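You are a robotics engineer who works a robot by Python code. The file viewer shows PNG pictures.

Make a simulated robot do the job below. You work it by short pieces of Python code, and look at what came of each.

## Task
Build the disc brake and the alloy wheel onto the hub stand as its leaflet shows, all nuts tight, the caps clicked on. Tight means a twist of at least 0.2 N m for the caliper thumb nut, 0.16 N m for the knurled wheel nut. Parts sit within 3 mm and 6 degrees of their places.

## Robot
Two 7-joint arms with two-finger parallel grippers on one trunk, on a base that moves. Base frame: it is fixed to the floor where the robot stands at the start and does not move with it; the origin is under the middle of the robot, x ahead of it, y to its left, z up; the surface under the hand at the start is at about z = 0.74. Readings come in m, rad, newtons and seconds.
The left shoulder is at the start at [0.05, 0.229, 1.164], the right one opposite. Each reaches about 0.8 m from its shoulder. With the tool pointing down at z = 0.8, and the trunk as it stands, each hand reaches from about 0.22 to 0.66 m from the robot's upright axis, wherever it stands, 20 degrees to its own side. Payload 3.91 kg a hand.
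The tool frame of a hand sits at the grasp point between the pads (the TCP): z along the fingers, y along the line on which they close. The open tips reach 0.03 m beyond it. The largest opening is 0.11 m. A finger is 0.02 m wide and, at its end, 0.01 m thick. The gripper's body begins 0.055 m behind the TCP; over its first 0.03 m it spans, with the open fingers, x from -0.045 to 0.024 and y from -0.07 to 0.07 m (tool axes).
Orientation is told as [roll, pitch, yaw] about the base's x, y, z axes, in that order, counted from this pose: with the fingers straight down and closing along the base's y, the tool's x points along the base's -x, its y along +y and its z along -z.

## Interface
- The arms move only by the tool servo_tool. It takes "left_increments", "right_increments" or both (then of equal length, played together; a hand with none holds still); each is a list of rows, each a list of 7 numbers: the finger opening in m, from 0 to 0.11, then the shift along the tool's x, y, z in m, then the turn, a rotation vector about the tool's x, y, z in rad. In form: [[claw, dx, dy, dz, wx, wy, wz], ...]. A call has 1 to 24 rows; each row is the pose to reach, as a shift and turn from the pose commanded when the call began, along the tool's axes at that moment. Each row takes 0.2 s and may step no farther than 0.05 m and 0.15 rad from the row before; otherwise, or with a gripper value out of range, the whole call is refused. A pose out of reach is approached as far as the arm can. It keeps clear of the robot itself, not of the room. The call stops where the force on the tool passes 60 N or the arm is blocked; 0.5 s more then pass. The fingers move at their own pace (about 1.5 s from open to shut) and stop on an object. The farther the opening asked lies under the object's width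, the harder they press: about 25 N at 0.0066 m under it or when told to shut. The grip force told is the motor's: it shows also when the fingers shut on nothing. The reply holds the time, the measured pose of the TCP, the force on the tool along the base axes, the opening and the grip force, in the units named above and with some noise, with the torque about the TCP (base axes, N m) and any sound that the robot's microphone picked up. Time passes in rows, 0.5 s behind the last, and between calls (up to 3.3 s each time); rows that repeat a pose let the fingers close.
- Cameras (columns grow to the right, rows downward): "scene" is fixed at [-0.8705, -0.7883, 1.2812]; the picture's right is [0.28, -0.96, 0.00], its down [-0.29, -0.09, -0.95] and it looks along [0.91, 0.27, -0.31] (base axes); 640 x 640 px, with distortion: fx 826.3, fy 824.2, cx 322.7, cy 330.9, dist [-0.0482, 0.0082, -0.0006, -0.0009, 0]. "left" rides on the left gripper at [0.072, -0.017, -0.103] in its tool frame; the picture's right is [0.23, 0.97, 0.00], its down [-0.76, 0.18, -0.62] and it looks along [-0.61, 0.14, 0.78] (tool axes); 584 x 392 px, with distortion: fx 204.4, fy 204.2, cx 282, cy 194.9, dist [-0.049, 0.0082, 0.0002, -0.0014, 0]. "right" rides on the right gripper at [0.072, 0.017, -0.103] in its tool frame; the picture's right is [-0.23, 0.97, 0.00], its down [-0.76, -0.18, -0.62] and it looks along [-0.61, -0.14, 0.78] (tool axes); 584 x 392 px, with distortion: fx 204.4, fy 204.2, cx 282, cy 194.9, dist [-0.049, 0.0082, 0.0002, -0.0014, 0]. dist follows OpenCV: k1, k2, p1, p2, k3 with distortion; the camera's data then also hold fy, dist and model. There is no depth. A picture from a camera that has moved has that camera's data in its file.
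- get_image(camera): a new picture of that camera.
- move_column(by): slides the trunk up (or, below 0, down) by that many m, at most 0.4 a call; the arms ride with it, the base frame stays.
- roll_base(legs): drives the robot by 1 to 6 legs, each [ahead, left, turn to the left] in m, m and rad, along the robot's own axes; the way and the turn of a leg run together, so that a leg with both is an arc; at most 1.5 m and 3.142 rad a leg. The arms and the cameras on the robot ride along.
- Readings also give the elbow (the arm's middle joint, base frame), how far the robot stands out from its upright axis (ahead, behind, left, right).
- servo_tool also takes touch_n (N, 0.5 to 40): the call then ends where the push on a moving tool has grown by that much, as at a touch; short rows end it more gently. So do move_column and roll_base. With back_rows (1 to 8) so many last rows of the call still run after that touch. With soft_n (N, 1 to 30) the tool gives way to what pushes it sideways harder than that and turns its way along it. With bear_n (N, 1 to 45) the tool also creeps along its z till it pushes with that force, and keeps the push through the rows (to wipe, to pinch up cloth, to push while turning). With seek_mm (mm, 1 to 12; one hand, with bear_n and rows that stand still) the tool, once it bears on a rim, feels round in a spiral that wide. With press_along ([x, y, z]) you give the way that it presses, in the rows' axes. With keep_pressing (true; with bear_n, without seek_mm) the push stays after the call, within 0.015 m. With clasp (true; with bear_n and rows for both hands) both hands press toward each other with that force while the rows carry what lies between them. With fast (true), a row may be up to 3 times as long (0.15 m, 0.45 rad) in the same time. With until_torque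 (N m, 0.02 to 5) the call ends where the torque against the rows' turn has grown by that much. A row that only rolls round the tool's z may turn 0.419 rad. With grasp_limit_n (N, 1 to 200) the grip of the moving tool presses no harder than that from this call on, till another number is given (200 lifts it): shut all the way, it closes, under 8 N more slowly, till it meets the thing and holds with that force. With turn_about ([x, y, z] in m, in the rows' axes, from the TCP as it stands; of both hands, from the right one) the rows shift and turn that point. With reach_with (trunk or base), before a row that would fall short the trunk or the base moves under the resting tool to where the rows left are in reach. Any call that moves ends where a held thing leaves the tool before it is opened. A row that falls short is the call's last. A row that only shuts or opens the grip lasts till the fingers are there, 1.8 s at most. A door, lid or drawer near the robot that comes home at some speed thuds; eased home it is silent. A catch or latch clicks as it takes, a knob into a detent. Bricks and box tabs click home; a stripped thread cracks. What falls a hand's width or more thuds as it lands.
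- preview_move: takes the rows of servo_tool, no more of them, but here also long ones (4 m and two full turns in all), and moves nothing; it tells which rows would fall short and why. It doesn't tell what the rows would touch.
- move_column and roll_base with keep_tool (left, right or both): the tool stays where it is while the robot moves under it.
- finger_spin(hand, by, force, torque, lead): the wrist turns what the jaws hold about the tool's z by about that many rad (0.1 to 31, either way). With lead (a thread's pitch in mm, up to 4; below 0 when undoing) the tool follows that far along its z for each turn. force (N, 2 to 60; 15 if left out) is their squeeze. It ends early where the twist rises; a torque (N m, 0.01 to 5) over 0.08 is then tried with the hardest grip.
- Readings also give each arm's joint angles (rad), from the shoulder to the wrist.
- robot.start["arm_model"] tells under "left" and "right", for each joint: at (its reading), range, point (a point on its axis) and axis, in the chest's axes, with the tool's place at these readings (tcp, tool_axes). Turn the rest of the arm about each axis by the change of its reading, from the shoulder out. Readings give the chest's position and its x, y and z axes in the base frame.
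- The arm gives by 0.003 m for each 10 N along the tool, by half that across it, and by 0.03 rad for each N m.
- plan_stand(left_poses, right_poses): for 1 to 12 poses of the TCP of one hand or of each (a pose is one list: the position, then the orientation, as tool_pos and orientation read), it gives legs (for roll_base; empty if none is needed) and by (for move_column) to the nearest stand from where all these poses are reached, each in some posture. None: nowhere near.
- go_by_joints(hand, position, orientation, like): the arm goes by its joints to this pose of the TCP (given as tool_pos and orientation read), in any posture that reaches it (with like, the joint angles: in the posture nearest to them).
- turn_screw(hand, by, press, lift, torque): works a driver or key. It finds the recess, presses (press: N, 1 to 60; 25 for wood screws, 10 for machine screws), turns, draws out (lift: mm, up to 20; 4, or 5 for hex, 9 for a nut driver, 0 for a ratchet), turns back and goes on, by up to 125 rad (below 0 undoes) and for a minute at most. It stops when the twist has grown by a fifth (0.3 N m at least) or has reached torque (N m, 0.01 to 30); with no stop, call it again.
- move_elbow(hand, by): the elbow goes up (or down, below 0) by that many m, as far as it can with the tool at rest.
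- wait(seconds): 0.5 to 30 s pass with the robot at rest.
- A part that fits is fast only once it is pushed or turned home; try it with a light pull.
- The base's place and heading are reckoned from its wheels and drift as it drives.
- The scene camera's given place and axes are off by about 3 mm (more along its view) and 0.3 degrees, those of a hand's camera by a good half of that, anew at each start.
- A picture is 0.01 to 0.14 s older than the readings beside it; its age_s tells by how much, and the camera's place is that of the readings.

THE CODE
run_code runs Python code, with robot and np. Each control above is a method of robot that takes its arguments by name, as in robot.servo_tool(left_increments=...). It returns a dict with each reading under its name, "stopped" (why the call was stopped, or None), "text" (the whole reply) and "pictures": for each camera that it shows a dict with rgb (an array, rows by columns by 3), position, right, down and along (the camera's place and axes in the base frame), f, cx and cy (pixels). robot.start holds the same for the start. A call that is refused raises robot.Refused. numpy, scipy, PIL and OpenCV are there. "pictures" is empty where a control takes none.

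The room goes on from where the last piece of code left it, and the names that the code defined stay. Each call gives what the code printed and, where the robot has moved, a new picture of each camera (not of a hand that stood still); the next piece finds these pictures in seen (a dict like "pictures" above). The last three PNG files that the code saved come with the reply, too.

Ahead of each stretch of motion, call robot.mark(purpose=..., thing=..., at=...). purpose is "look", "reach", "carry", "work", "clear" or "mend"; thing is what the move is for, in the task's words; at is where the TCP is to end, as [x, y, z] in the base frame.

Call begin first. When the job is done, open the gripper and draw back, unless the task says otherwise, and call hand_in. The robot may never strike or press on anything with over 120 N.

Request:
begin()

```text
The code runs in /workdir/runs/start0.
clock: 0.0
left_tool_pos: [0.3989, 0.3188, 1.0546]
left_orientation: [0.001, 0.001, -0.001]
left_force: [-0.1, -0.7, -0.4]
left_torque: [0.01, -0.02, 0.02]
left_grip_width: 0.1099
left_gripper_force: 0.1
left_joint angles: [1.332, 1.161, -1.018, 1.977, -1.525, 1.915, -2.342]
left_elbow: [0.1891, 0.506, 1.1416]
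right_tool_pos: [0.2799, -0.3787, 1.1075]
right_orientation: [0.0, 0.0, 0.003]
right_force: [0.8, -0.4, -0.1]
right_torque: [-0.01, 0.04, -0.02]
right_grip_width: 0.11
right_gripper_force: 0.1
right_joint angles: [-0.38, 1.536, 0.92, 2.231, 1.895, -2.011, 0.71]
right_elbow: [0.0653, -0.5366, 1.1645]
trunk travel left (down, up): [-0.384, 0.119]
robot x, y, heading: [-0.0025, 0.0005, 0.001]
stands out: [0.447, 0.295, 0.576, 0.602]
chest position: [0.0001, 0.0007, 1.1637]
chest axes: [[1.0, 0.0, 0.0], [0.0, 1.0, 0.0], [0.0, 0.0, 1.0]]
at 0 s; pictures: scene, right, left
```

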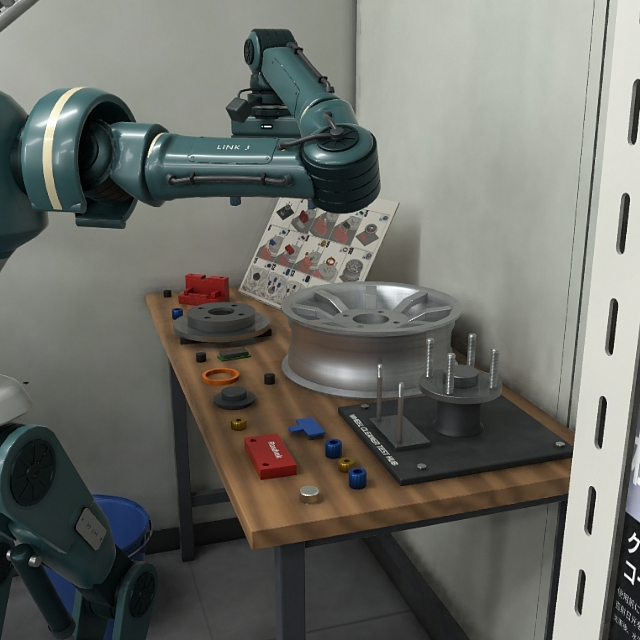

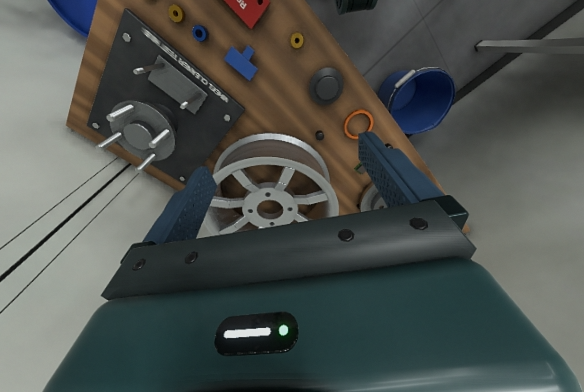

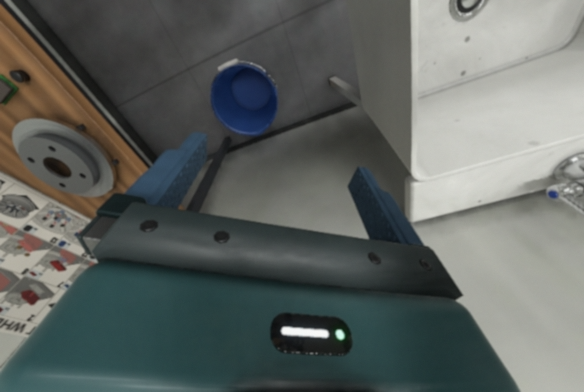

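```python
from PIL import Image
import cv2, json
print(robot.start.keys())
for k,v in robot.start['pictures'].items():
    print(k,{a:(b if a!='rgb' else b.shape) for a,b in v.items()})
print(robot.start['arm_model'])
sc=robot.start['pictures']['scene']['rgb']
def crop(im,x0,y0,x1,y1,s,name):
    c=Image.fromarray(np.asarray(im).astype(np.uint8)).crop((x0,y0,x1,y1)).resize((int((x1-x0)*s),int((y1-y0)*s)),Image.LANCZOS); c.save(name); return c
crop(sc,230,185,410,315,6,'a.png')
crop(sc,140,260,590,560,2.6,'b.png')
crop(robot.start['pictures']['right']['rgb'],40,0,480,260,2.6,'c.png')
```

```text
dict_keys(['stopped', 'text', 'clock', 'left_tool_pos', 'left_orientation', 'left_force', 'left_torque', 'left_grip_width', 'left_gripper_force', 'left_joint angles', 'left_elbow', 'right_tool_pos', 'right_orientation', 'right_force', 'right_torque', 'right_grip_width', 'right_gripper_force', 'right_joint angles', 'right_elbow', 'trunk travel left (down, up)', 'robot x, y, heading', 'stands out', 'chest position', 'chest axes', 'pictures', 'arm_model'])
scene {'position': array([-0.8705, -0.7883,  1.2812]), 'right': array([ 0.2786, -0.9604,  0.    ]), 'down': array([-0.2947, -0.0855, -0.9518]), 'along': array([ 0.9141,  0.2652, -0.3069]), 'f': 826.3, 'cx': 322.7, 'cy': 330.9, 'fy': 824.2, 'dist': array([-0.0482,  0.0082, -0.0006, -0.0009,  0.    ]), 'model': 'radial', 'age_s': 0.133, 'rgb': (640, 640, 3)}
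right {'position': array([ 0.2067, -0.3624,  1.2109]), 'right': array([2.269e-01, 9.739e-01, 2.000e-04]), 'down': array([ 0.7615, -0.1776,  0.6234]), 'along': array([ 0.6072, -0.1414, -0.7819]), 'f': 204.4, 'cx': 282.0, 'cy': 194.9, 'fy': 204.2, 'dist': array([-0.049 ,  0.0082,  0.0002, -0.0014,  0.    ]), 'model': 'radial', 'age_s': 0.121, 'rgb': (392, 584, 3)}
left {'position': array([0.325 , 0.3005, 1.1573]), 'right': array([-2.271e-01,  9.739e-01,  4.000e-04]), 'down': array([0.7613, 0.1772, 0.6237]), 'along': array([ 0.6073,  0.1419, -0.7817]), 'f': 204.4, 'cx': 282.0, 'cy': 194.9, 'fy': 204.2, 'dist': array([-0.049 ,  0.0082,  0.0002, -0.0014,  0.    ]), 'model': 'radial', 'age_s': 0.129, 'rgb': (392, 584, 3)}
{'left': {'at': [1.33221, 1.16029, -1.01788, 1.97659, -1.52577, 1.91393, -2.34293], 'range': [[-1.15192, 2.96706], [-0.40143, 2.56563], [-2.56563, 2.56563], [0.03491, 2.51327], [-2.86234, 2.86234], [-2.00713, 2.00713], [-3.00197, 3.00197]], 'point': [[0.05, 0.1646, 0.0], [0.05, 0.229, 0.0], [0.0861, 0.3143, -0.0088], [0.1879, 0.5064, -0.0227], [0.2651, 0.4559, 0.0105], [0.3992, 0.3184, 0.0791], [0.3992, 0.3184, 0.0241]], 'axis': [[0.0, -1.0, 0.0], [0.2363, 0.0, 0.9717], [-0.3878, -0.9169, 0.0943], [0.2668, -0.2096, -0.9407], [-0.6575, 0.6741, -0.3367], [0.716, 0.6982, -0.0003], [0.0001, 0.0004, 1.0]], 'slides': [False, False, False, False, False, False, False], 'tcp': [0.3992, 0.3183, -0.1109], 'tool_axes': [[-1.0, -0.0007, 0.0001], [-0.0007, 1.0, -0.0004], [-0.0001, -0.0004, -1.0]]}, 'right': {'at': [-0.38013, 1.53554, 0.91944, 2.23123, 1.8956, -2.0101, 0.71017], 'range': [[-1.15192, 2.96706], [-0.40143, 2.56563], [-2.56563, 2.56563], [0.03491, 2.51327], [-2.86234, 2.86234], [-2.00713, 2.00713], [-3.00197, 3.00197]], 'point': [[0.05, -0.1646, 0.0], [0.05, -0.229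, 0.0], [0.0488, -0.3219, -0.003], [0.0631, -0.5394, 0.0001], [0.1392, -0.4988, 0.0467], [0.2791, -0.3782, 0.1335], [0.2791, -0.3782, 0.0785]], 'axis': [[0.0, -1.0, 0.0], [-0.9286, 0.0, 0.3711], [-0.0131, -0.9994, -0.0328], [-0.5137, -0.0214, 0.8577], [0.6855, 0.5909, 0.4253], [0.6529, -0.7575, 0.0], [0.0, 0.0, -1.0]], 'slides': [False, False, False, False, False, False, False], 'tcp': [0.2791, -0.3782, -0.0565], 'tool_axes': [[-1.0, -0.0012, 0.0], [-0.0012, 1.0, 0.0], [0.0, 0.0, -1.0]]}}
at 0 s; pictures: a.png, b.png, c.png
```

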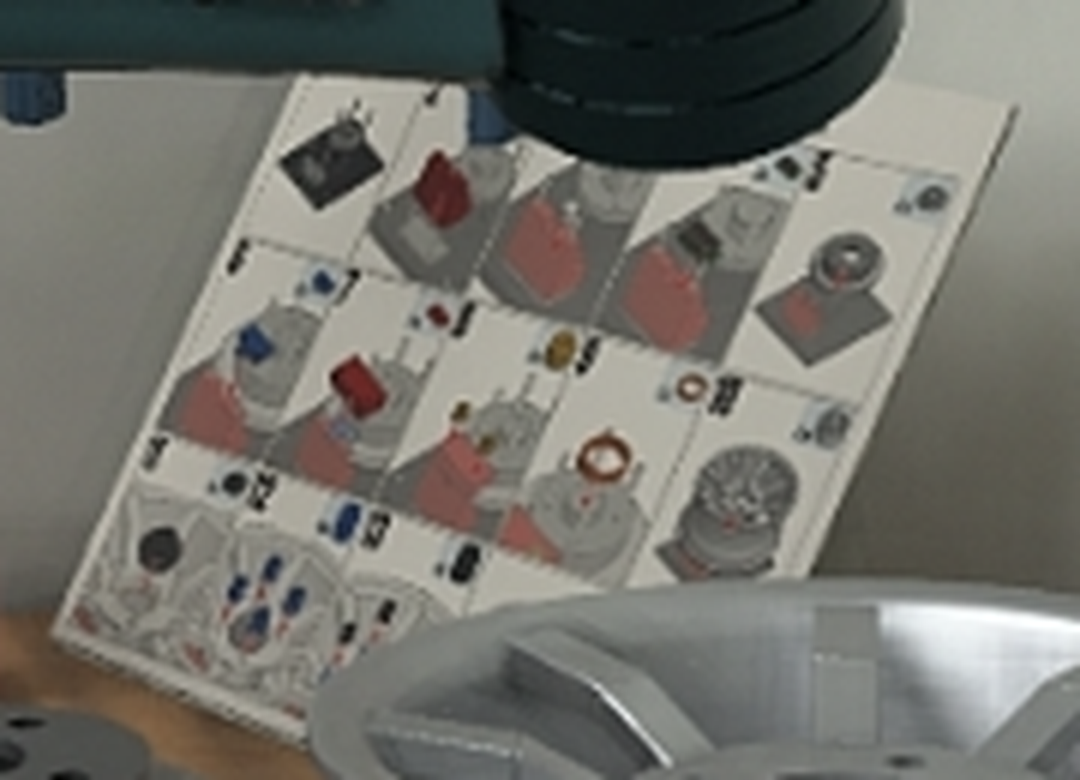

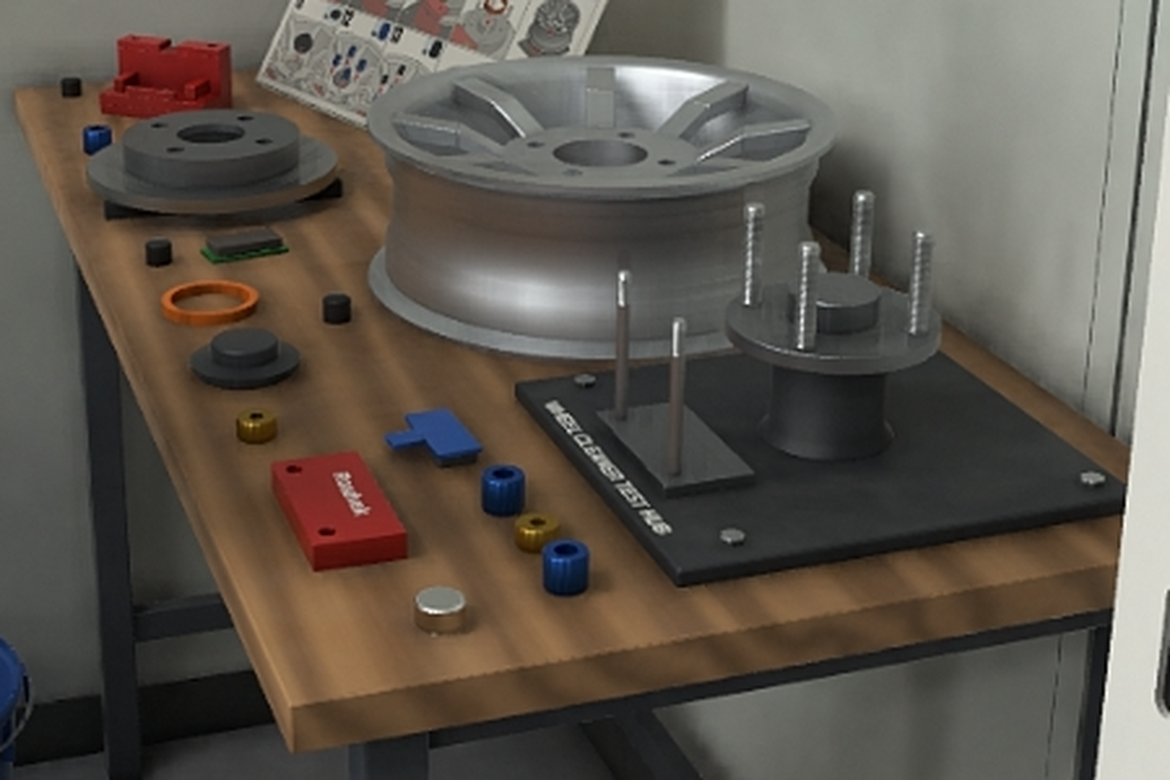

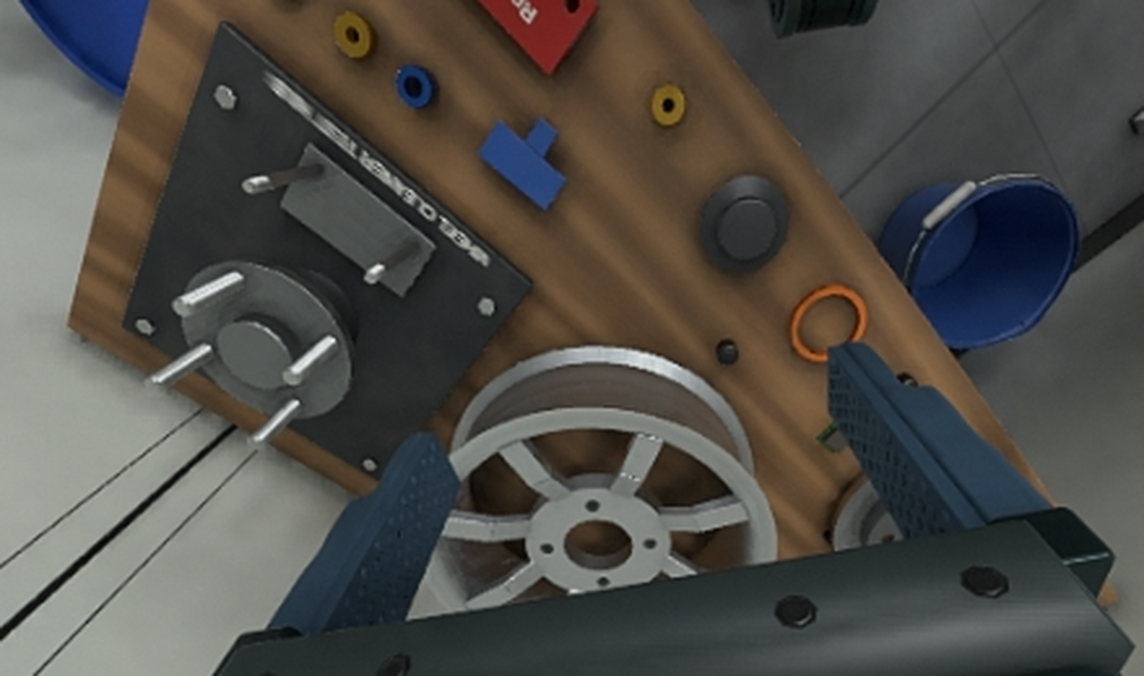

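```python
from scipy.spatial.transform import Rotation as Rot
def K(p): return np.array([[p['f'],0,p['cx']],[0,p['fy'],p['cy']],[0,0,1.]])
def ray(p,u,v):
    x=cv2.undistortPointsIter(np.array([[[u,v]]],float),K(p),np.array(p['dist'],float),None,None,(3,50,1e-9))[0,0]
    d=x[0]*p['right']+x[1]*p['down']+p['along']; return d/np.linalg.norm(d)
def onz(p,u,v,z):
    d=ray(p,u,v); return p['position']+d*(z-p['position'][2])/d[2]
def proj(p,P):
    P=np.atleast_2d(P)-p['position']; c=np.stack([P@p['right'],P@p['down'],P@p['along']],1)
    uv,_=cv2.projectPoints(c,np.zeros(3),np.zeros(3),K(p),np.array(p['dist'],float)); return uv[:,0]
def tri(obs):
    A=np.zeros((3,3));b=np.zeros(3)
    for p,u,v in obs:
        d=ray(p,u,v);M=np.eye(3)-np.outer(d,d);A+=M;b+=M@p['position']
    P=np.linalg.solve(A,b)
    return P,[np.round(proj(p,P)[0]-[u,v],1) for p,u,v in obs]
np.set_printoptions(precision=4,suppress=True,linewidth=160)
S0=robot.start['pictures']['scene'];R0=robot.start['pictures']['right'];L0=robot.start['pictures']['left']
def avg(cam,n=6):
    ps=[robot.get_image(camera=cam) for i in range(n)]
    ps=[q['pictures'][cam] if 'pictures' in q else q for q in ps]
    p=dict(ps[-1]); p['rgb']=np.mean([q['rgb'].astype(float) for q in ps],0).round().astype(np.uint8)
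    for k in ['position','right','down','along']: p[k]=np.mean([q[k] for q in ps],0)
    return p
r=robot.get_image(camera='scene'); print(r.keys())
S0=avg('scene',12)
crop(S0['rgb'],230,185,410,315,6,'a.png')
for n,(u,v) in dict(tableFR=(253,532),tableFL=(146,295),calip=(205,302),disc=(222,335),nutblk1=(166,296),blue1=(177,317),blk2=(201,360),pad=(234,358),ring=(221,378),blk3=(269,382),cap=(234,403),gold1=(238,428),bluepad=(307,434),outer=(271,470),blue2=(333,455),gold2=(346,469),blue3=(357,485),chrome=(309,500),wheel=(370,375),leafBL=(238,291)).items():
    print(n,onz(S0,u,v,0.74))
print(tri([(S0,238.5,420),(R0,297,40.5)]))
print(tri([(S0,333,443),(R0,199.5,33.5)]))
print(tri([(S0,379.5,364.5),(R0,183,105.5)]))
print(tri([(S0,401,383),(R0,137,71)]))
```

```text
dict_keys(['stopped', 'text', 'taken', 'pictures'])
tableFR [-0.0502 -0.4621  0.74  ]
tableFL [0.8981 0.1796 0.74  ]
calip [0.8801 0.0132 0.74  ]
disc [ 0.6554 -0.1252  0.74  ]
nutblk1 [0.9034 0.1277 0.74  ]
blue1 [0.7482 0.0233 0.74  ]
blk2 [ 0.5004 -0.1467  0.74  ]
pad [ 0.5288 -0.2034  0.74  ]
ring [ 0.422  -0.2213  0.74  ]
blk3 [ 0.4276 -0.3116  0.74  ]
cap [ 0.3199 -0.2878  0.74  ]
gold1 [ 0.2279 -0.3317  0.74  ]
bluepad [ 0.237  -0.4419  0.74  ]
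outer [ 0.1092 -0.4286  0.74  ]
blue2 [ 0.1786 -0.4996  0.74  ]
gold2 [ 0.1414 -0.5289  0.74  ]
blue3 [ 0.1004 -0.555   0.74  ]
chrome [ 0.0435 -0.5045  0.74  ]
wheel [ 0.5122 -0.4773  0.74  ]
leafBL [ 0.9966 -0.0251  0.74  ]
(array([ 0.2183, -0.337 ,  0.7585]), [array([-0.,  0.]), array([-0., -0.])])
(array([ 0.1685, -0.5018,  0.7641]), [array([-0.3,  0.1]), array([-0.2,  0.2])])
(array([ 0.2597, -0.5463,  0.8558]), [array([-1.3,  0.7]), array([-1. ,  0.9])])
(array([ 0.1956, -0.591 ,  0.855 ]), [array([-1.6,  0.9]), array([-1.2,  1.1])])
at 0 s; pictures: a.png
```

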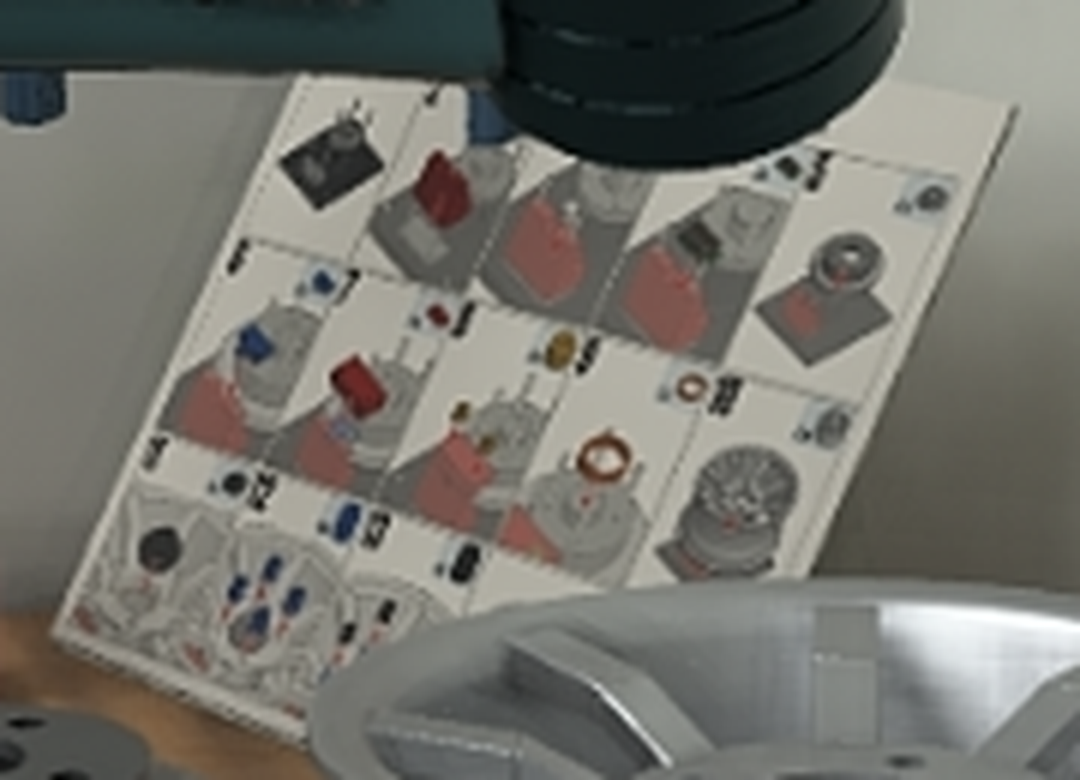

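```python
L0=avg('left',8);R0=avg('right',8)
crop(L0['rgb'],0,40,200,360,4,'a.png')
crop(S0['rgb'],140,260,300,400,7,'b.png')
crop(S0['rgb'],0,300,320,640,3,'c.png')
th=np.radians(34.1); Tt=np.array([np.cos(th),np.sin(th),0]);Tn=np.array([np.sin(th),-np.cos(th),0])
def tn(P): return np.array([P@Tt,P@Tn,P[2]])
print(tn(onz(R0,138,133,0.85)))
print(tri([(S0,464,371),(R0,138,134)]), tri([(S0,370,317),(R0,270,209)]))
```

```text
[-0.1324  0.7004  0.85  ]
(array([ 0.2883, -0.6663,  0.8449]), [array([-2.9,  2.4]), array([-2.2,  2. ])]) (array([ 0.5295, -0.4693,  0.8442]), [array([-1.2,  0.7]), array([-0.7,  0.7])])
at 0 s; pictures: a.png, b.png, c.png
```

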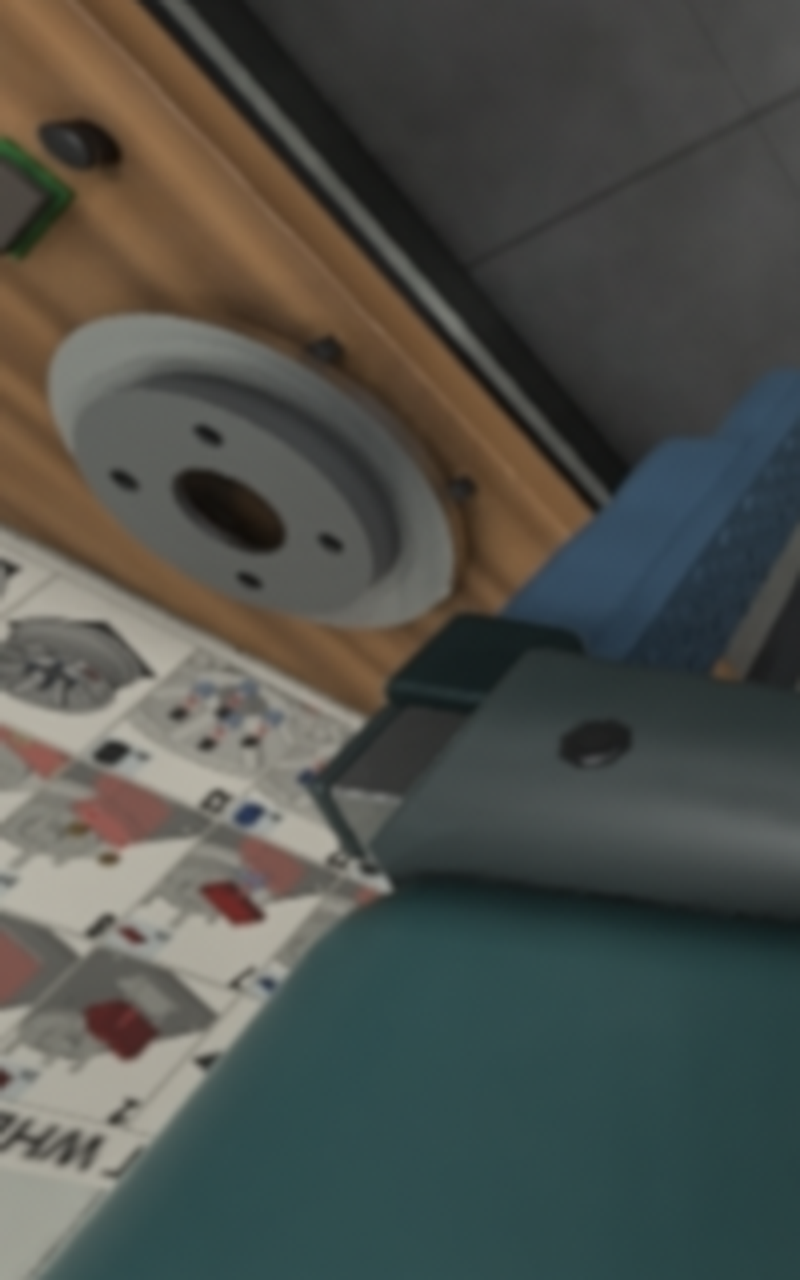

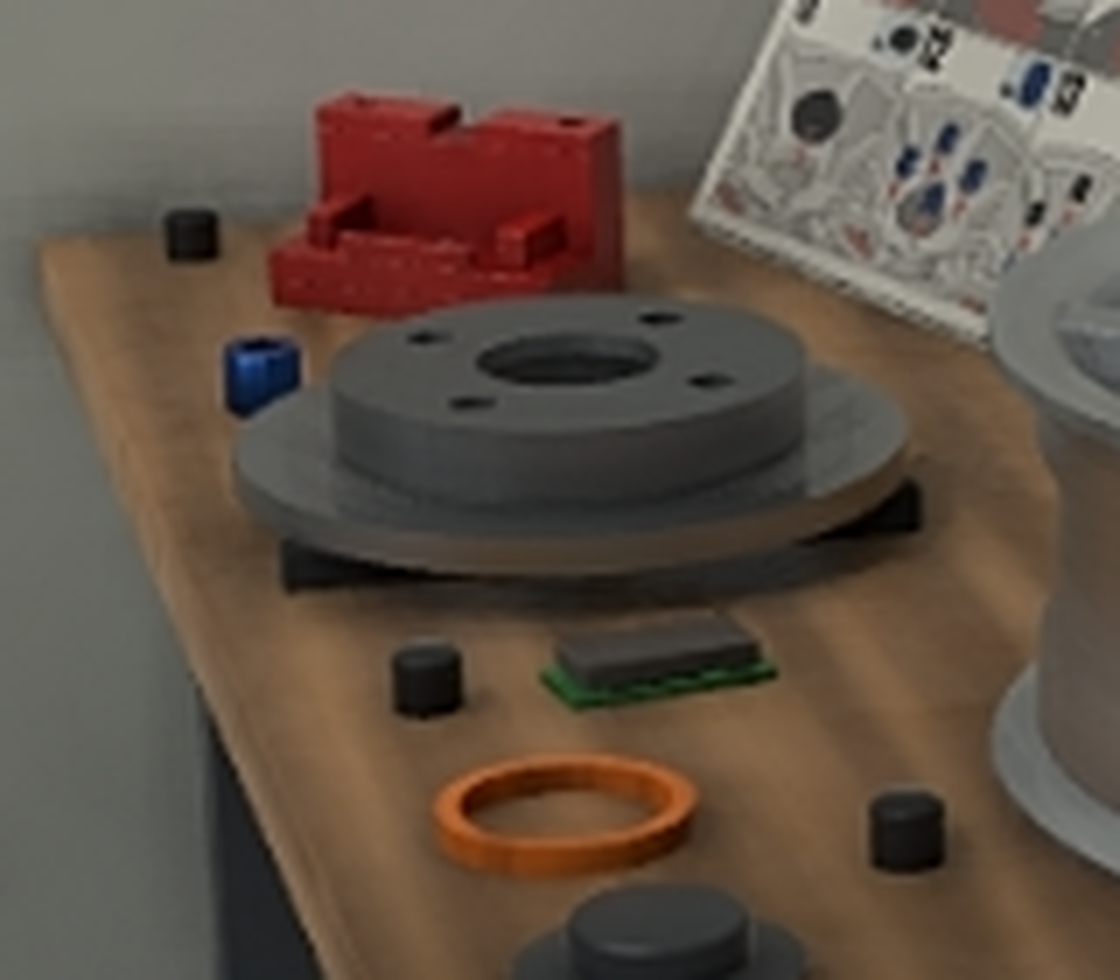

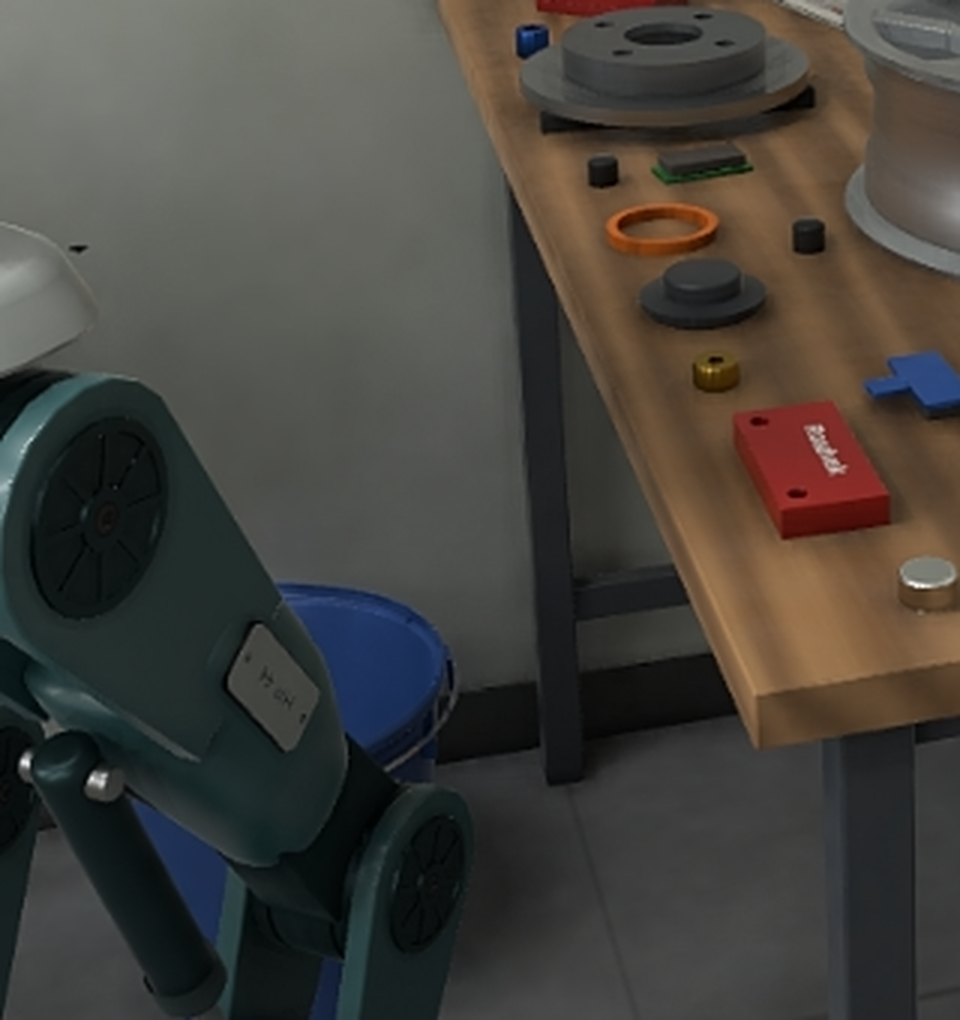

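```python
for n,(p,u,v,z) in dict(w1=(L0,230,150,0),w2=(L0,350,108,0),w3=(S0,160,567,0),bucket=(L0,246,97,0.15),sinkleg=(L0,330,78,0),sinkcorner=(L0,410,180,0.85),sinkc2=(L0,405,0,0.85),sinkc3=(L0,584,150,0.85),legBL=(S0,188,560,0),legFR=(S0,290,560,0.69),tabBR=(R0,66,125,0.74),tabB2=(R0,183,191,0.74),tabF=(R0,306,0,0.74),tabF2=(R0,444,192,0.74),tabR=(R0,98,0,0.74),bucket2=(R0,52,10,0.28)).items():
    P=onz(p,u,v,z);print(n,P,tn(P))
print(tri([(S0,147,573),(R0,357,10)]))
for n,(u,v) in dict(calip=(205,302),disc=(222,335),nutblk1=(166,296),blue1=(177,317),blk2=(201,360),pad=(234,358),ring=(221,378),blk3=(269,382),cap=(234,403),gold1=(238,428),bluepad=(307,434),outer=(271,470),blue2=(333,455),gold2=(346,469),blue3=(357,485),chrome=(309,500),wheel=(370,375),leafBL=(238,291),leafB2=(282,309)).items():
    print(n,tn(onz(S0,u,v,0.74)))
```

```text
w1 [0.9506 0.1167 0.    ] [0.8525 0.4363 0.    ]
w2 [0.5468 0.7351 0.    ] [ 0.8649 -0.3021  0.    ]
w3 [0.8358 0.161  0.    ] [0.7823 0.3352 0.    ]
bucket [0.5834 0.1915 0.15  ] [0.5904 0.1685 0.15  ]
sinkleg [0.4345 0.5754 0.    ] [ 0.6824 -0.2329  0.    ]
sinkcorner [0.4754 0.5796 0.85  ] [ 0.7186 -0.2135  0.85  ]
sinkc2 [0.2581 0.4279 0.85  ] [ 0.4536 -0.2096  0.85  ]
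sinkc3 [0.3452 0.8497 0.85  ] [ 0.7623 -0.5101  0.85  ]
legBL [0.8877 0.1031 0.    ] [0.7929 0.4123 0.    ]
legFR [-0.023  -0.4998  0.69  ] [-0.2993  0.4009  0.69  ]
tabBR [ 0.2448 -0.9037  0.74  ] [-0.3039  0.8856  0.74  ]
tabB2 [ 0.4923 -0.7266  0.74  ] [0.0003 0.8776 0.74  ]
tabF [ 0.1653 -0.3099  0.74  ] [-0.0369  0.3493  0.74  ]
tabF2 [0.6722 0.03   0.74  ] [0.5734 0.352  0.74  ]
tabR [ 0.0787 -0.6591  0.74  ] [-0.3044  0.5898  0.74  ]
bucket2 [-0.0653 -1.1274  0.28  ] [-0.6861  0.897   0.28  ]
(array([ 0.1962, -0.1558,  0.4638]), [array([-7.2, -1.5]), array([-4.4,  2.9])])
calip [0.7362 0.4825 0.74  ]
disc [0.4725 0.4711 0.74  ]
nutblk1 [0.8196 0.4007 0.74  ]
blue1 [0.6326 0.4002 0.74  ]
blk2 [0.3321 0.402  0.74  ]
pad [0.3238 0.4649 0.74  ]
ring [0.2254 0.4198 0.74  ]
blk3 [0.1794 0.4977 0.74  ]
cap [0.1035 0.4177 0.74  ]
gold1 [0.0028 0.4024 0.74  ]
bluepad [-0.0515  0.4988  0.74  ]
outer [-0.1499  0.4161  0.74  ]
blue2 [-0.1321  0.5138  0.74  ]
gold2 [-0.1794  0.5172  0.74  ]
blue3 [-0.228   0.5158  0.74  ]
chrome [-0.2469  0.4422  0.74  ]
wheel [0.1565 0.6824 0.74  ]
leafBL [0.8112 0.5795 0.74  ]
leafB2 [0.6217 0.6423 0.74  ]
at 0 s; pictures: none, as the robot has not moved
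```

```python
B,e=tri([(L0,245,98),(R0,423,100)]);print(B,tn(B),e)
for u,v in [(212,95),(278,100),(243,62),(247,135)]: print(tn(onz(L0,u,v,B[2])))
for u,v in [(391,105),(454,92),(428,67),(412,133)]: print(tn(onz(R0,u,v,B[2])))
print('knee',tri([(S0,142,592),(R0,356,8)]))
# knee: on robot's plane y ~ -0.06
for u,v in [(157,590),(100,505),(33,400),(60,440)]:
    d=ray(S0,u,v);print(S0['position']+d*(-0.03-S0['position'][1])/d[1])
def W(t,n,z): return t*Tt+n*Tn+np.array([0,0,z])
H=th-np.pi/2
print(H)
print(robot.plan_stand(left_poses=[list(W(0.736,0.4825,0.78))+[0,0,H],list(W(0.82,0.40,0.77))+[0,0,H]],right_poses=[list(W(-0.135,0.71,0.88))+[0,0,H]]))
print(robot.plan_stand(left_poses=[list(W(0.736,0.4825,0.78))+[0,0,H],list(W(-0.13,0.6,0.8))+[0,0,H]]))
```

```text
[0.56   0.1999 0.2614] [0.5758 0.1484 0.2614] [array([-0. ,  0.1]), array([ 0. , -0.1])]
[0.5156 0.2683 0.2614]
[0.6316 0.0247 0.2614]
[0.4582 0.0967 0.2614]
[0.7212 0.2126 0.2614]
[0.4909 0.2612 0.2614]
[0.6442 0.0353 0.2614]
[0.4665 0.076  0.2614]
[0.686  0.2556 0.2614]
knee (array([ 0.1901, -0.1473,  0.4277]), [array([-6.8, -1.4]), array([-4. ,  2.7])])
[ 0.472  -0.03    0.2134]
[ 0.2898 -0.03    0.52  ]
[ 0.1351 -0.03    0.7889]
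[ 0.1924 -0.03    0.6947]
-0.9756390518648301
{'stopped': None, 'text': 'legs: [[0.15, -0.15, 0.0], [0.0, 0.0, -1.047]]\nby: -0.2', 'legs': [[0.15, -0.15, 0.0], [0.0, 0.0, -1.047]], 'by': -0.2, 'pictures': {}}
{'stopped': None, 'text': 'legs: [[0.15, -0.15, 0.0], [0.0, 0.0, -1.047]]\nby: -0.2', 'legs': [[0.15, -0.15, 0.0], [0.0, 0.0, -1.047]], 'by': -0.2, 'pictures': {}}
at 0 s; pictures: scene
```

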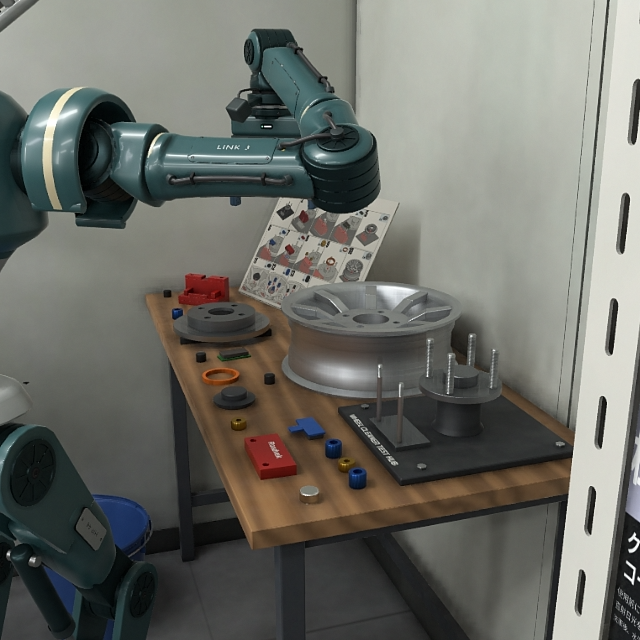

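```python
last=robot.start
def show(r,keys=('stopped',)):
    global last
    last=r
    print(r['text'])
def leg_to(t,n,heading,cur=None):
    x,y,h=cur if cur is not None else last['robot x, y, heading']
    P=W(t,n,0); d=np.array([P[0]-x,P[1]-y]); dh=heading-h; m=h+dh/2
    l=np.array([[np.cos(m),np.sin(m)],[-np.sin(m),np.cos(m)]])@d/np.sinc(dh/2/np.pi)
    return [float(l[0]),float(l[1]),float(dh)]
l1=leg_to(0.01,0.10,H)
robot.mark(purpose='reach',thing='inner caliper half',at=list(W(0.42,0.54,1.055)))
show(robot.roll_base(legs=[l1,[0.04,0.09,0]]))
```

```text
clock: 4.2
left_tool_pos: [0.6473, -0.217, 1.0529]
left_orientation: [0.0, 0.002, -0.981]
left_force: [0.1, 0.4, 0.1]
left_torque: [0.0, 0.0, -0.03]
left_grip_width: 0.1099
left_gripper_force: 0.0
left_joint angles: [1.332, 1.161, -1.018, 1.977, -1.525, 1.915, -2.342]
left_elbow: [0.688, 0.0614, 1.142]
right_tool_pos: [0.0017, -0.5037, 1.1078]
right_orientation: [0.0, 0.0, -0.981]
right_force: [-0.5, 0.5, 0.0]
right_torque: [-0.01, -0.03, 0.01]
right_grip_width: 0.11
right_gripper_force: 0.0
right_joint angles: [-0.38, 1.536, 0.92, 2.231, 1.895, -2.011, 0.71]
right_elbow: [-0.2527, -0.4163, 1.1648]
trunk travel left (down, up): [-0.384, 0.119]
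robot x, y, heading: [0.1604, -0.0631, -0.977]
stands out: [0.448, 0.295, 0.576, 0.602]
chest position: [0.1609, -0.0619, 1.1644]
chest axes: [[0.556, -0.8312, -0.0002], [0.8312, 0.556, -0.0003], [0.0004, 0.0, 1.0]]
at 4 s; pictures: scene, right, left
```

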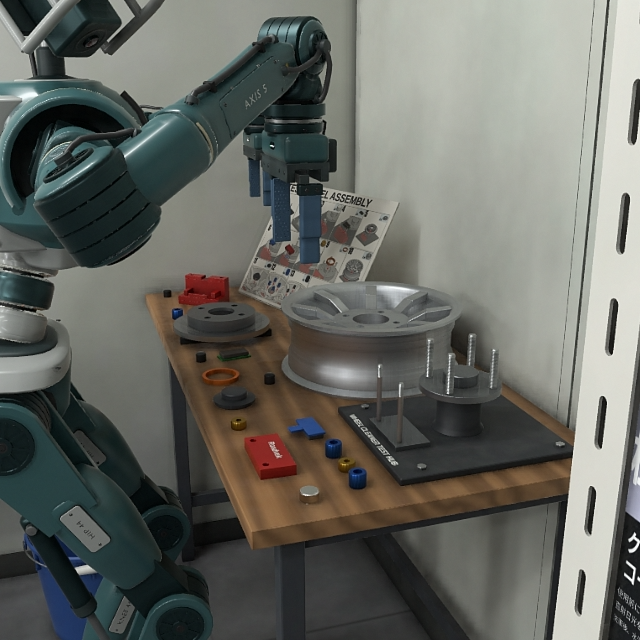

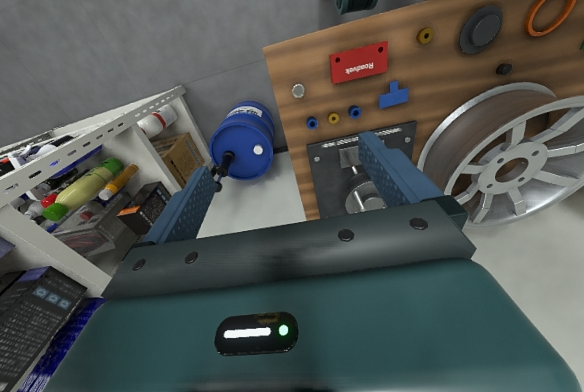

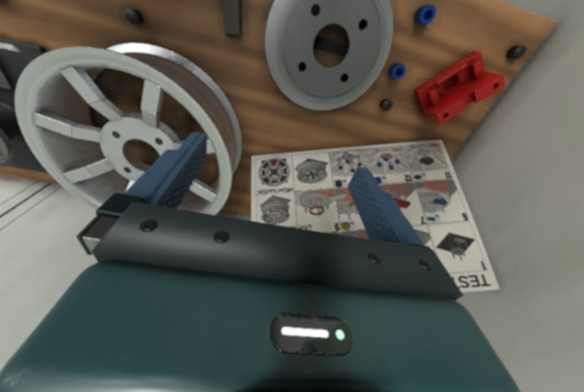

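```python
L1=avg('left',8);R1=avg('right',8);S1=avg('scene',6)
BL,e=tri([(S1,238.5,291),(L1,441,140)]);print(tn(BL),e)
BR=onz(L1,251,155,BL[2]);print(tn(BR))
ex=(BR-BL)/np.linalg.norm(BR-BL);print(np.linalg.norm(BR-BL))
# top-left on ray with (TL-BL).ex=0
d=ray(L1,499,289);s=((BL-L1['position'])@ex)/(d@ex);TL=L1['position']+s*d;print(tn(TL),np.linalg.norm(TL-BL))
d=ray(S1,398.5,202);s=((BR-S1['position'])@ex)/(d@ex);TR=S1['position']+s*d;print(tn(TR),np.linalg.norm(TR-BR))
def rect(p,O,ex,ey,w,h,res):
    xs=np.arange(0,w,res);ys=np.arange(0,h,res)
    X,Y=np.meshgrid(xs,ys);P=O+X[...,None]*ex+Y[...,None]*ey
    uv=proj(p,P.reshape(-1,3)).reshape(X.shape+(2,)).astype(np.float32)
    return cv2.remap(np.asarray(p['rgb']),uv[...,0],uv[...,1],cv2.INTER_CUBIC)
crop(L1['rgb'],240,120,520,300,4.5,'a.png')
crop(L1['rgb'],200,0,560,150,3.5,'b.png')
crop(R1['rgb'],250,0,584,230,3.6,'c.png')
```

```text
[0.7693 0.5667 0.7514] [array([-2.1,  0.2]), array([-1.8,  2.1])]
[0.3782 0.691  0.7514]
0.4103372013068537
[0.8107 0.6968 1.0088] 0.2913364227872139
[0.4273 0.8454 1.0093] 0.30452851881241916
at 4 s; pictures: a.png, b.png, c.png
```

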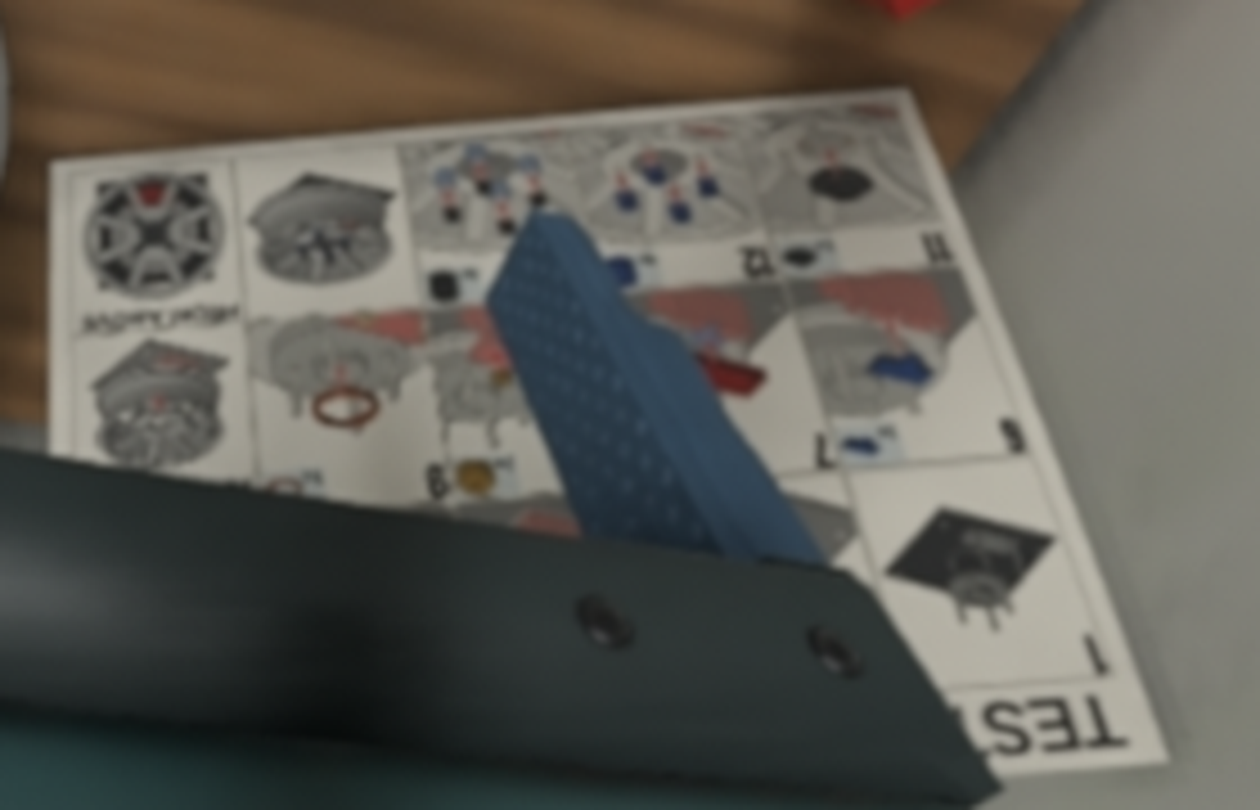

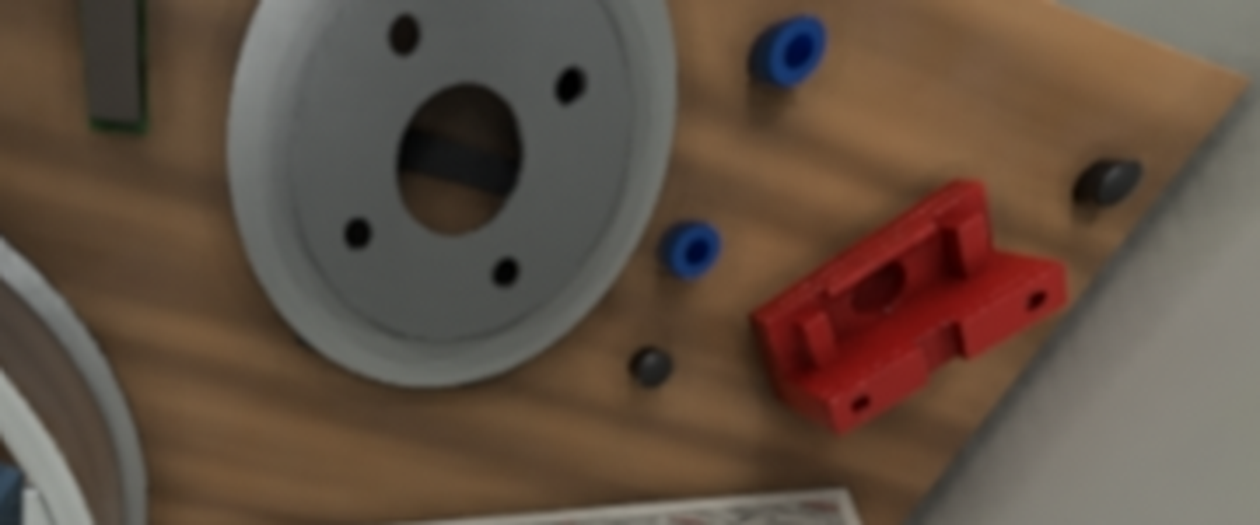

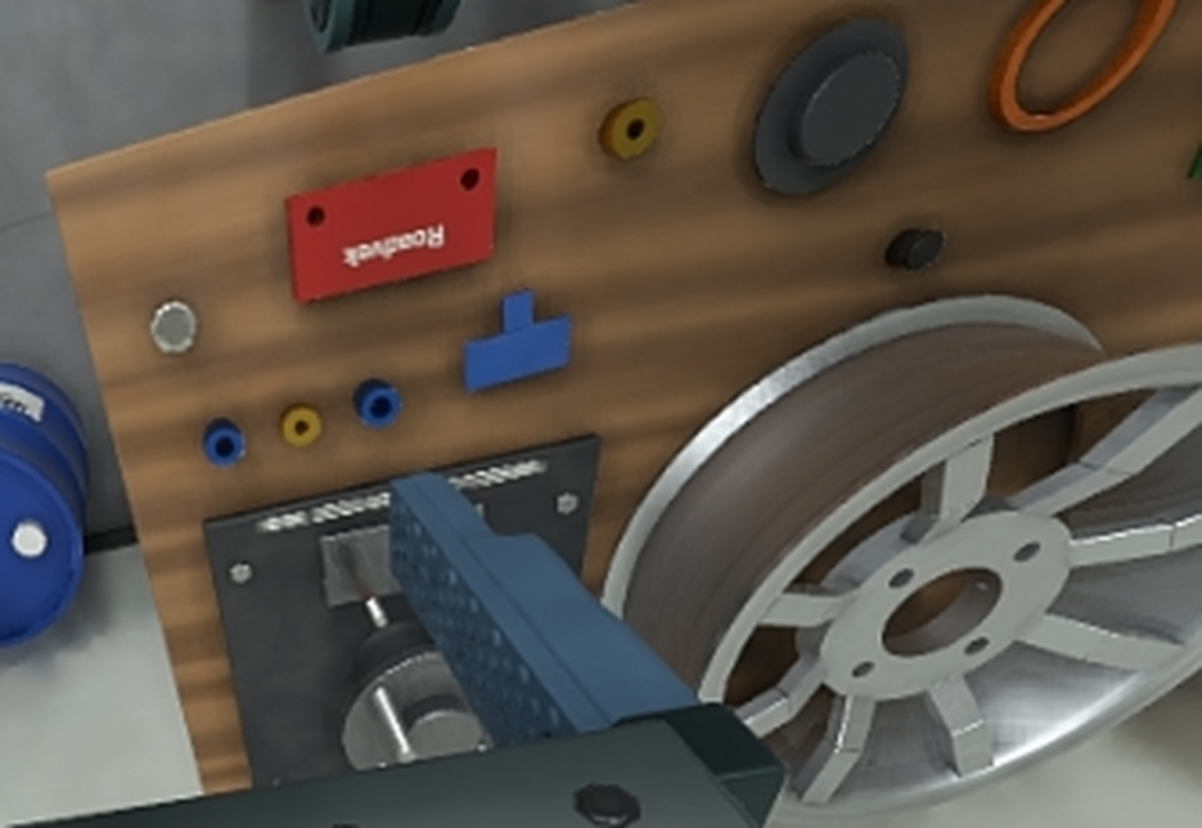

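```python
R00=np.diag([-1.,1,-1])
def RofO(o): return Rot.from_euler('xyz',o).as_matrix()@R00
def OofR(R): return Rot.from_matrix(R@R00).as_euler('xyz')
def Ryaw(deg,pitch=0,roll=0):  # yaw (deg) relative to facing the table; pitch>0 tips fingers forward
    return RofO([np.radians(roll),-np.radians(pitch),H+np.radians(deg)])
def meas(h,r=None):
    r=r or last
    return np.array(r[h+'_tool_pos'],float),RofO(r[h+'_orientation'])
cmd={h:meas(h) for h in ('left','right')}
grip={'left':0.11,'right':0.11}
def sync(h): cmd[h]=meas(h)
def brief(r,hs=('left','right')):
    global last
    last=r
    for h in hs:
        P,R=meas(h);o=np.degrees(r[h+'_orientation']);o[2]=(o[2]-np.degrees(H)+180)%360-180
        print(h,'tnz',tn(P),'rpy',np.round(o,1),'err mm',np.round(tn(P-cmd[h][0])*1000,1),'F',np.round(tn(np.array(r[h+'_force'])),1),'T',np.round(tn(np.array(r[h+'_torque'])),2),'w',r[h+'_grip_width'],r[h+'_gripper_force'])
    known=set(k for k in robot.start.keys())
    for ln in r['text'].split('\n'):
        if ln.split(':')[0] not in known: print('  >',ln)
    if r['stopped']: print('STOPPED',r['stopped'])
def path(h,wps,v=0.2,w=0.6,nmin=2,n=None,start=None,ease=True):
    # wps: list of (P,R,grip); smooth path through them; returns absolute rows
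    P0,Rr0=start or cmd[h]
    pts=[(P0,Rr0,grip[h])]+[(np.array(a,float),b,c) for a,b,c in wps]
    dur=[max(np.linalg.norm(b[0]-a[0])/v,Rot.from_matrix(a[1].T@b[1]).magnitude()/w,1e-3) for a,b in zip(pts[:-1],pts[1:])]
    T=np.concatenate([[0],np.cumsum(dur)])
    N=n or max(nmin,int(np.ceil(T[-1]/0.2+(1 if ease else 0))))
    u=np.arange(1,N+1)/N
    if ease and N>=3:
        a=min(0.3,1.0/N*1.2);uu=np.linspace(0,1,400);vv=np.minimum(1,np.minimum(uu,1-uu)/a);ss=np.cumsum(vv);ss=(ss-ss[0])/(ss[-1]-ss[0]);u=np.interp(u,uu,ss)
    out=[]
    for s in u*T[-1]:
        i=min(np.searchsorted(T,s,side='left')-1,len(dur)-1);i=max(i,0);f=min(1,(s-T[i])/dur[i]);a,b=pts[i],pts[i+1]
        R=a[1]@Rot.from_rotvec(f*Rot.from_matrix(a[1].T@b[1]).as_rotvec()).as_matrix()
        out.append((a[0]+f*(b[0]-a[0]),R,b[2]))
    return out
def rel(h,rows):
    P0,Rr0=cmd[h]
    return [[float(g)]+[float(x) for x in Rr0.T@(P-P0)]+[float(x) for x in Rot.from_matrix(Rr0.T@R).as_rotvec()] for P,R,g in rows]
def play(rowsd,quiet=False,**kw):
    global last
    N=max(len(v) for v in rowsd.values())
    rowsd={h:list(v)+[v[-1]]*(N-len(v)) for h,v in rowsd.items()}
    k=int(np.ceil(N/24));sz=int(np.ceil(N/k))
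    for i in range(0,N,sz):
        r=robot.servo_tool(**{h+'_increments':rel(h,v[i:i+sz]) for h,v in rowsd.items()},**kw);last=r
        special=r['stopped'] or any(x in kw for x in ('bear_n','soft_n','seek_mm'))
        for h,v in rowsd.items():
            e=v[i:i+sz][-1];grip[h]=e[2]
            if special or np.linalg.norm(meas(h)[0]-e[0])>0.012: sync(h)
            else: cmd[h]=(e[0].copy(),e[1].copy())
        if r['stopped']: break
    if not quiet: brief(r,list(rowsd))
    return r
def go(h,wps,v=0.2,w=0.6,n=None,nmin=2,**kw): return play({h:path(h,wps,v,w,n=n,nmin=nmin)},**kw)
def prev(h,wps):
    r=robot.preview_move(**{h+'_increments':rel(h,wps)});print(r['text'])
CAM={'left':np.array([0.072,-0.017,-0.103]),'right':np.array([0.072,0.017,-0.103])}
BL=onz(L1,441,140,0.742);BR=onz(L1,251,155,0.742);ex=(BR-BL)/np.linalg.norm(BR-BL)
d=ray(L1,499,289);s=((BL-L1['position'])@ex)/(d@ex);TL=L1['position']+s*d;print(tn(BL),tn(BR),tn(TL),np.linalg.norm(TL-BL),np.linalg.norm(BR-BL))
eu=(TL-BL)/np.linalg.norm(TL-BL);nl=np.cross(ex,eu);print(tn(nl))
for nme,(a,b) in dict(blue1=((177,312),(426,14)),blk=((166,291),(518,51)),).items(): print(nme,tn(onz(S1,*a,0.76)),tn(onz(L1,*b,0.76)))
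for nme,(a,b,c) in dict(gold1=((238.5,420),(426,36),(297,40.5)),blue2=((333,443),(355.5,113),(199.5,33.5))).items(): print(nme,tn(onz(S1,*a,0.758)),tn(onz(R1,*b,0.758)),tn(onz(R0,*c,0.758)))
Ra=Ryaw(17,58);Ca=W(0.555,0.535,0.955);Pa=Ca-Ra@CAM['left']
Rb=Ryaw(17,30);Cb=W(0.57,0.53,0.945);Pb=Cb-Rb@CAM['left']
for P,R in((Pa,Ra),(Pb,Rb)): print(tn(P),[(P+R@np.array([0,y,0.03])-BL)@nl for y in(-.065,.065)])
prev('left',[(Pa,Ra,.11),(Pb,Rb,.11)])
```

```text
[0.7787 0.5637 0.742 ] [0.3778 0.6961 0.742 ] [0.8254 0.7049 1.0035] 0.300814395774197 0.4222740193105739
[-0.2726 -0.8253  0.4945]
blue1 [0.6046 0.3971 0.76  ] [0.603  0.3898 0.76  ]
blk [0.7923 0.3981 0.76  ] [0.7847 0.3911 0.76  ]
gold1 [-0.0072  0.4017  0.758 ] [-0.0108  0.4001  0.758 ] [-0.0082  0.4014  0.758 ]
blue2 [-0.1296  0.5146  0.758 ] [-0.1405  0.5122  0.758 ] [-0.1432  0.5108  0.758 ]
[0.608  0.65   0.9615] [np.float64(0.05509370408256868), np.float64(0.052571059913960286)]
[0.6195 0.6339 0.8918] [np.float64(0.03488435614303407), np.float64(0.032361711974425694)]
every row is in reach
at 4 s; pictures: scene
```

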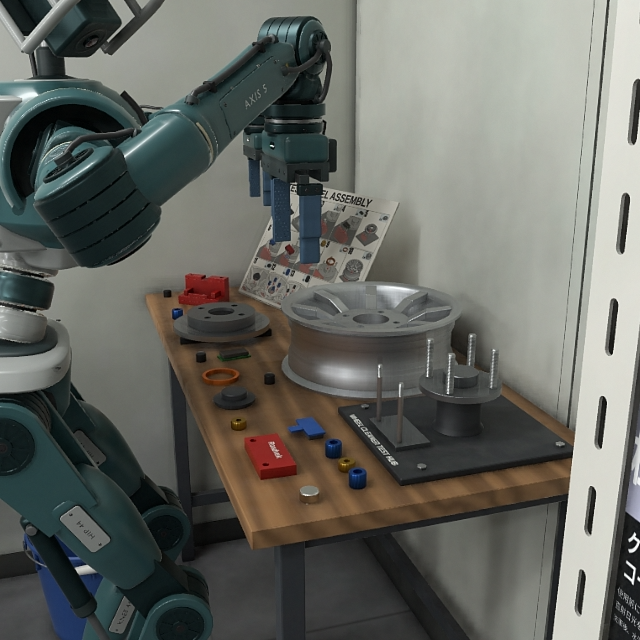

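```python
robot.mark(purpose='look',thing='leaflet',at=list(Pa))
go('left',[(Pa,Ra,0.11)],v=0.2,w=0.55)
La=avg('left',10)
ed=-eu
im=rect(La,TL-0.01*ex-0.01*ed,ex,ed,0.44,0.32,0.00032);Image.fromarray(im).save('a.png')
```

```text
left tnz [0.6088 0.6497 0.9619] rpy [ -0.5 -58.1  17.3] err mm [ 0.9 -0.3  0.4] F [ 0.5 -0.6  1. ] T [-0.02  0.01  0.04] w 0.1099 0.1
  > left joints allow a turn about the tool's z of: [1.047, -4.712]
at 7 s; pictures: scene, left, a.png
```

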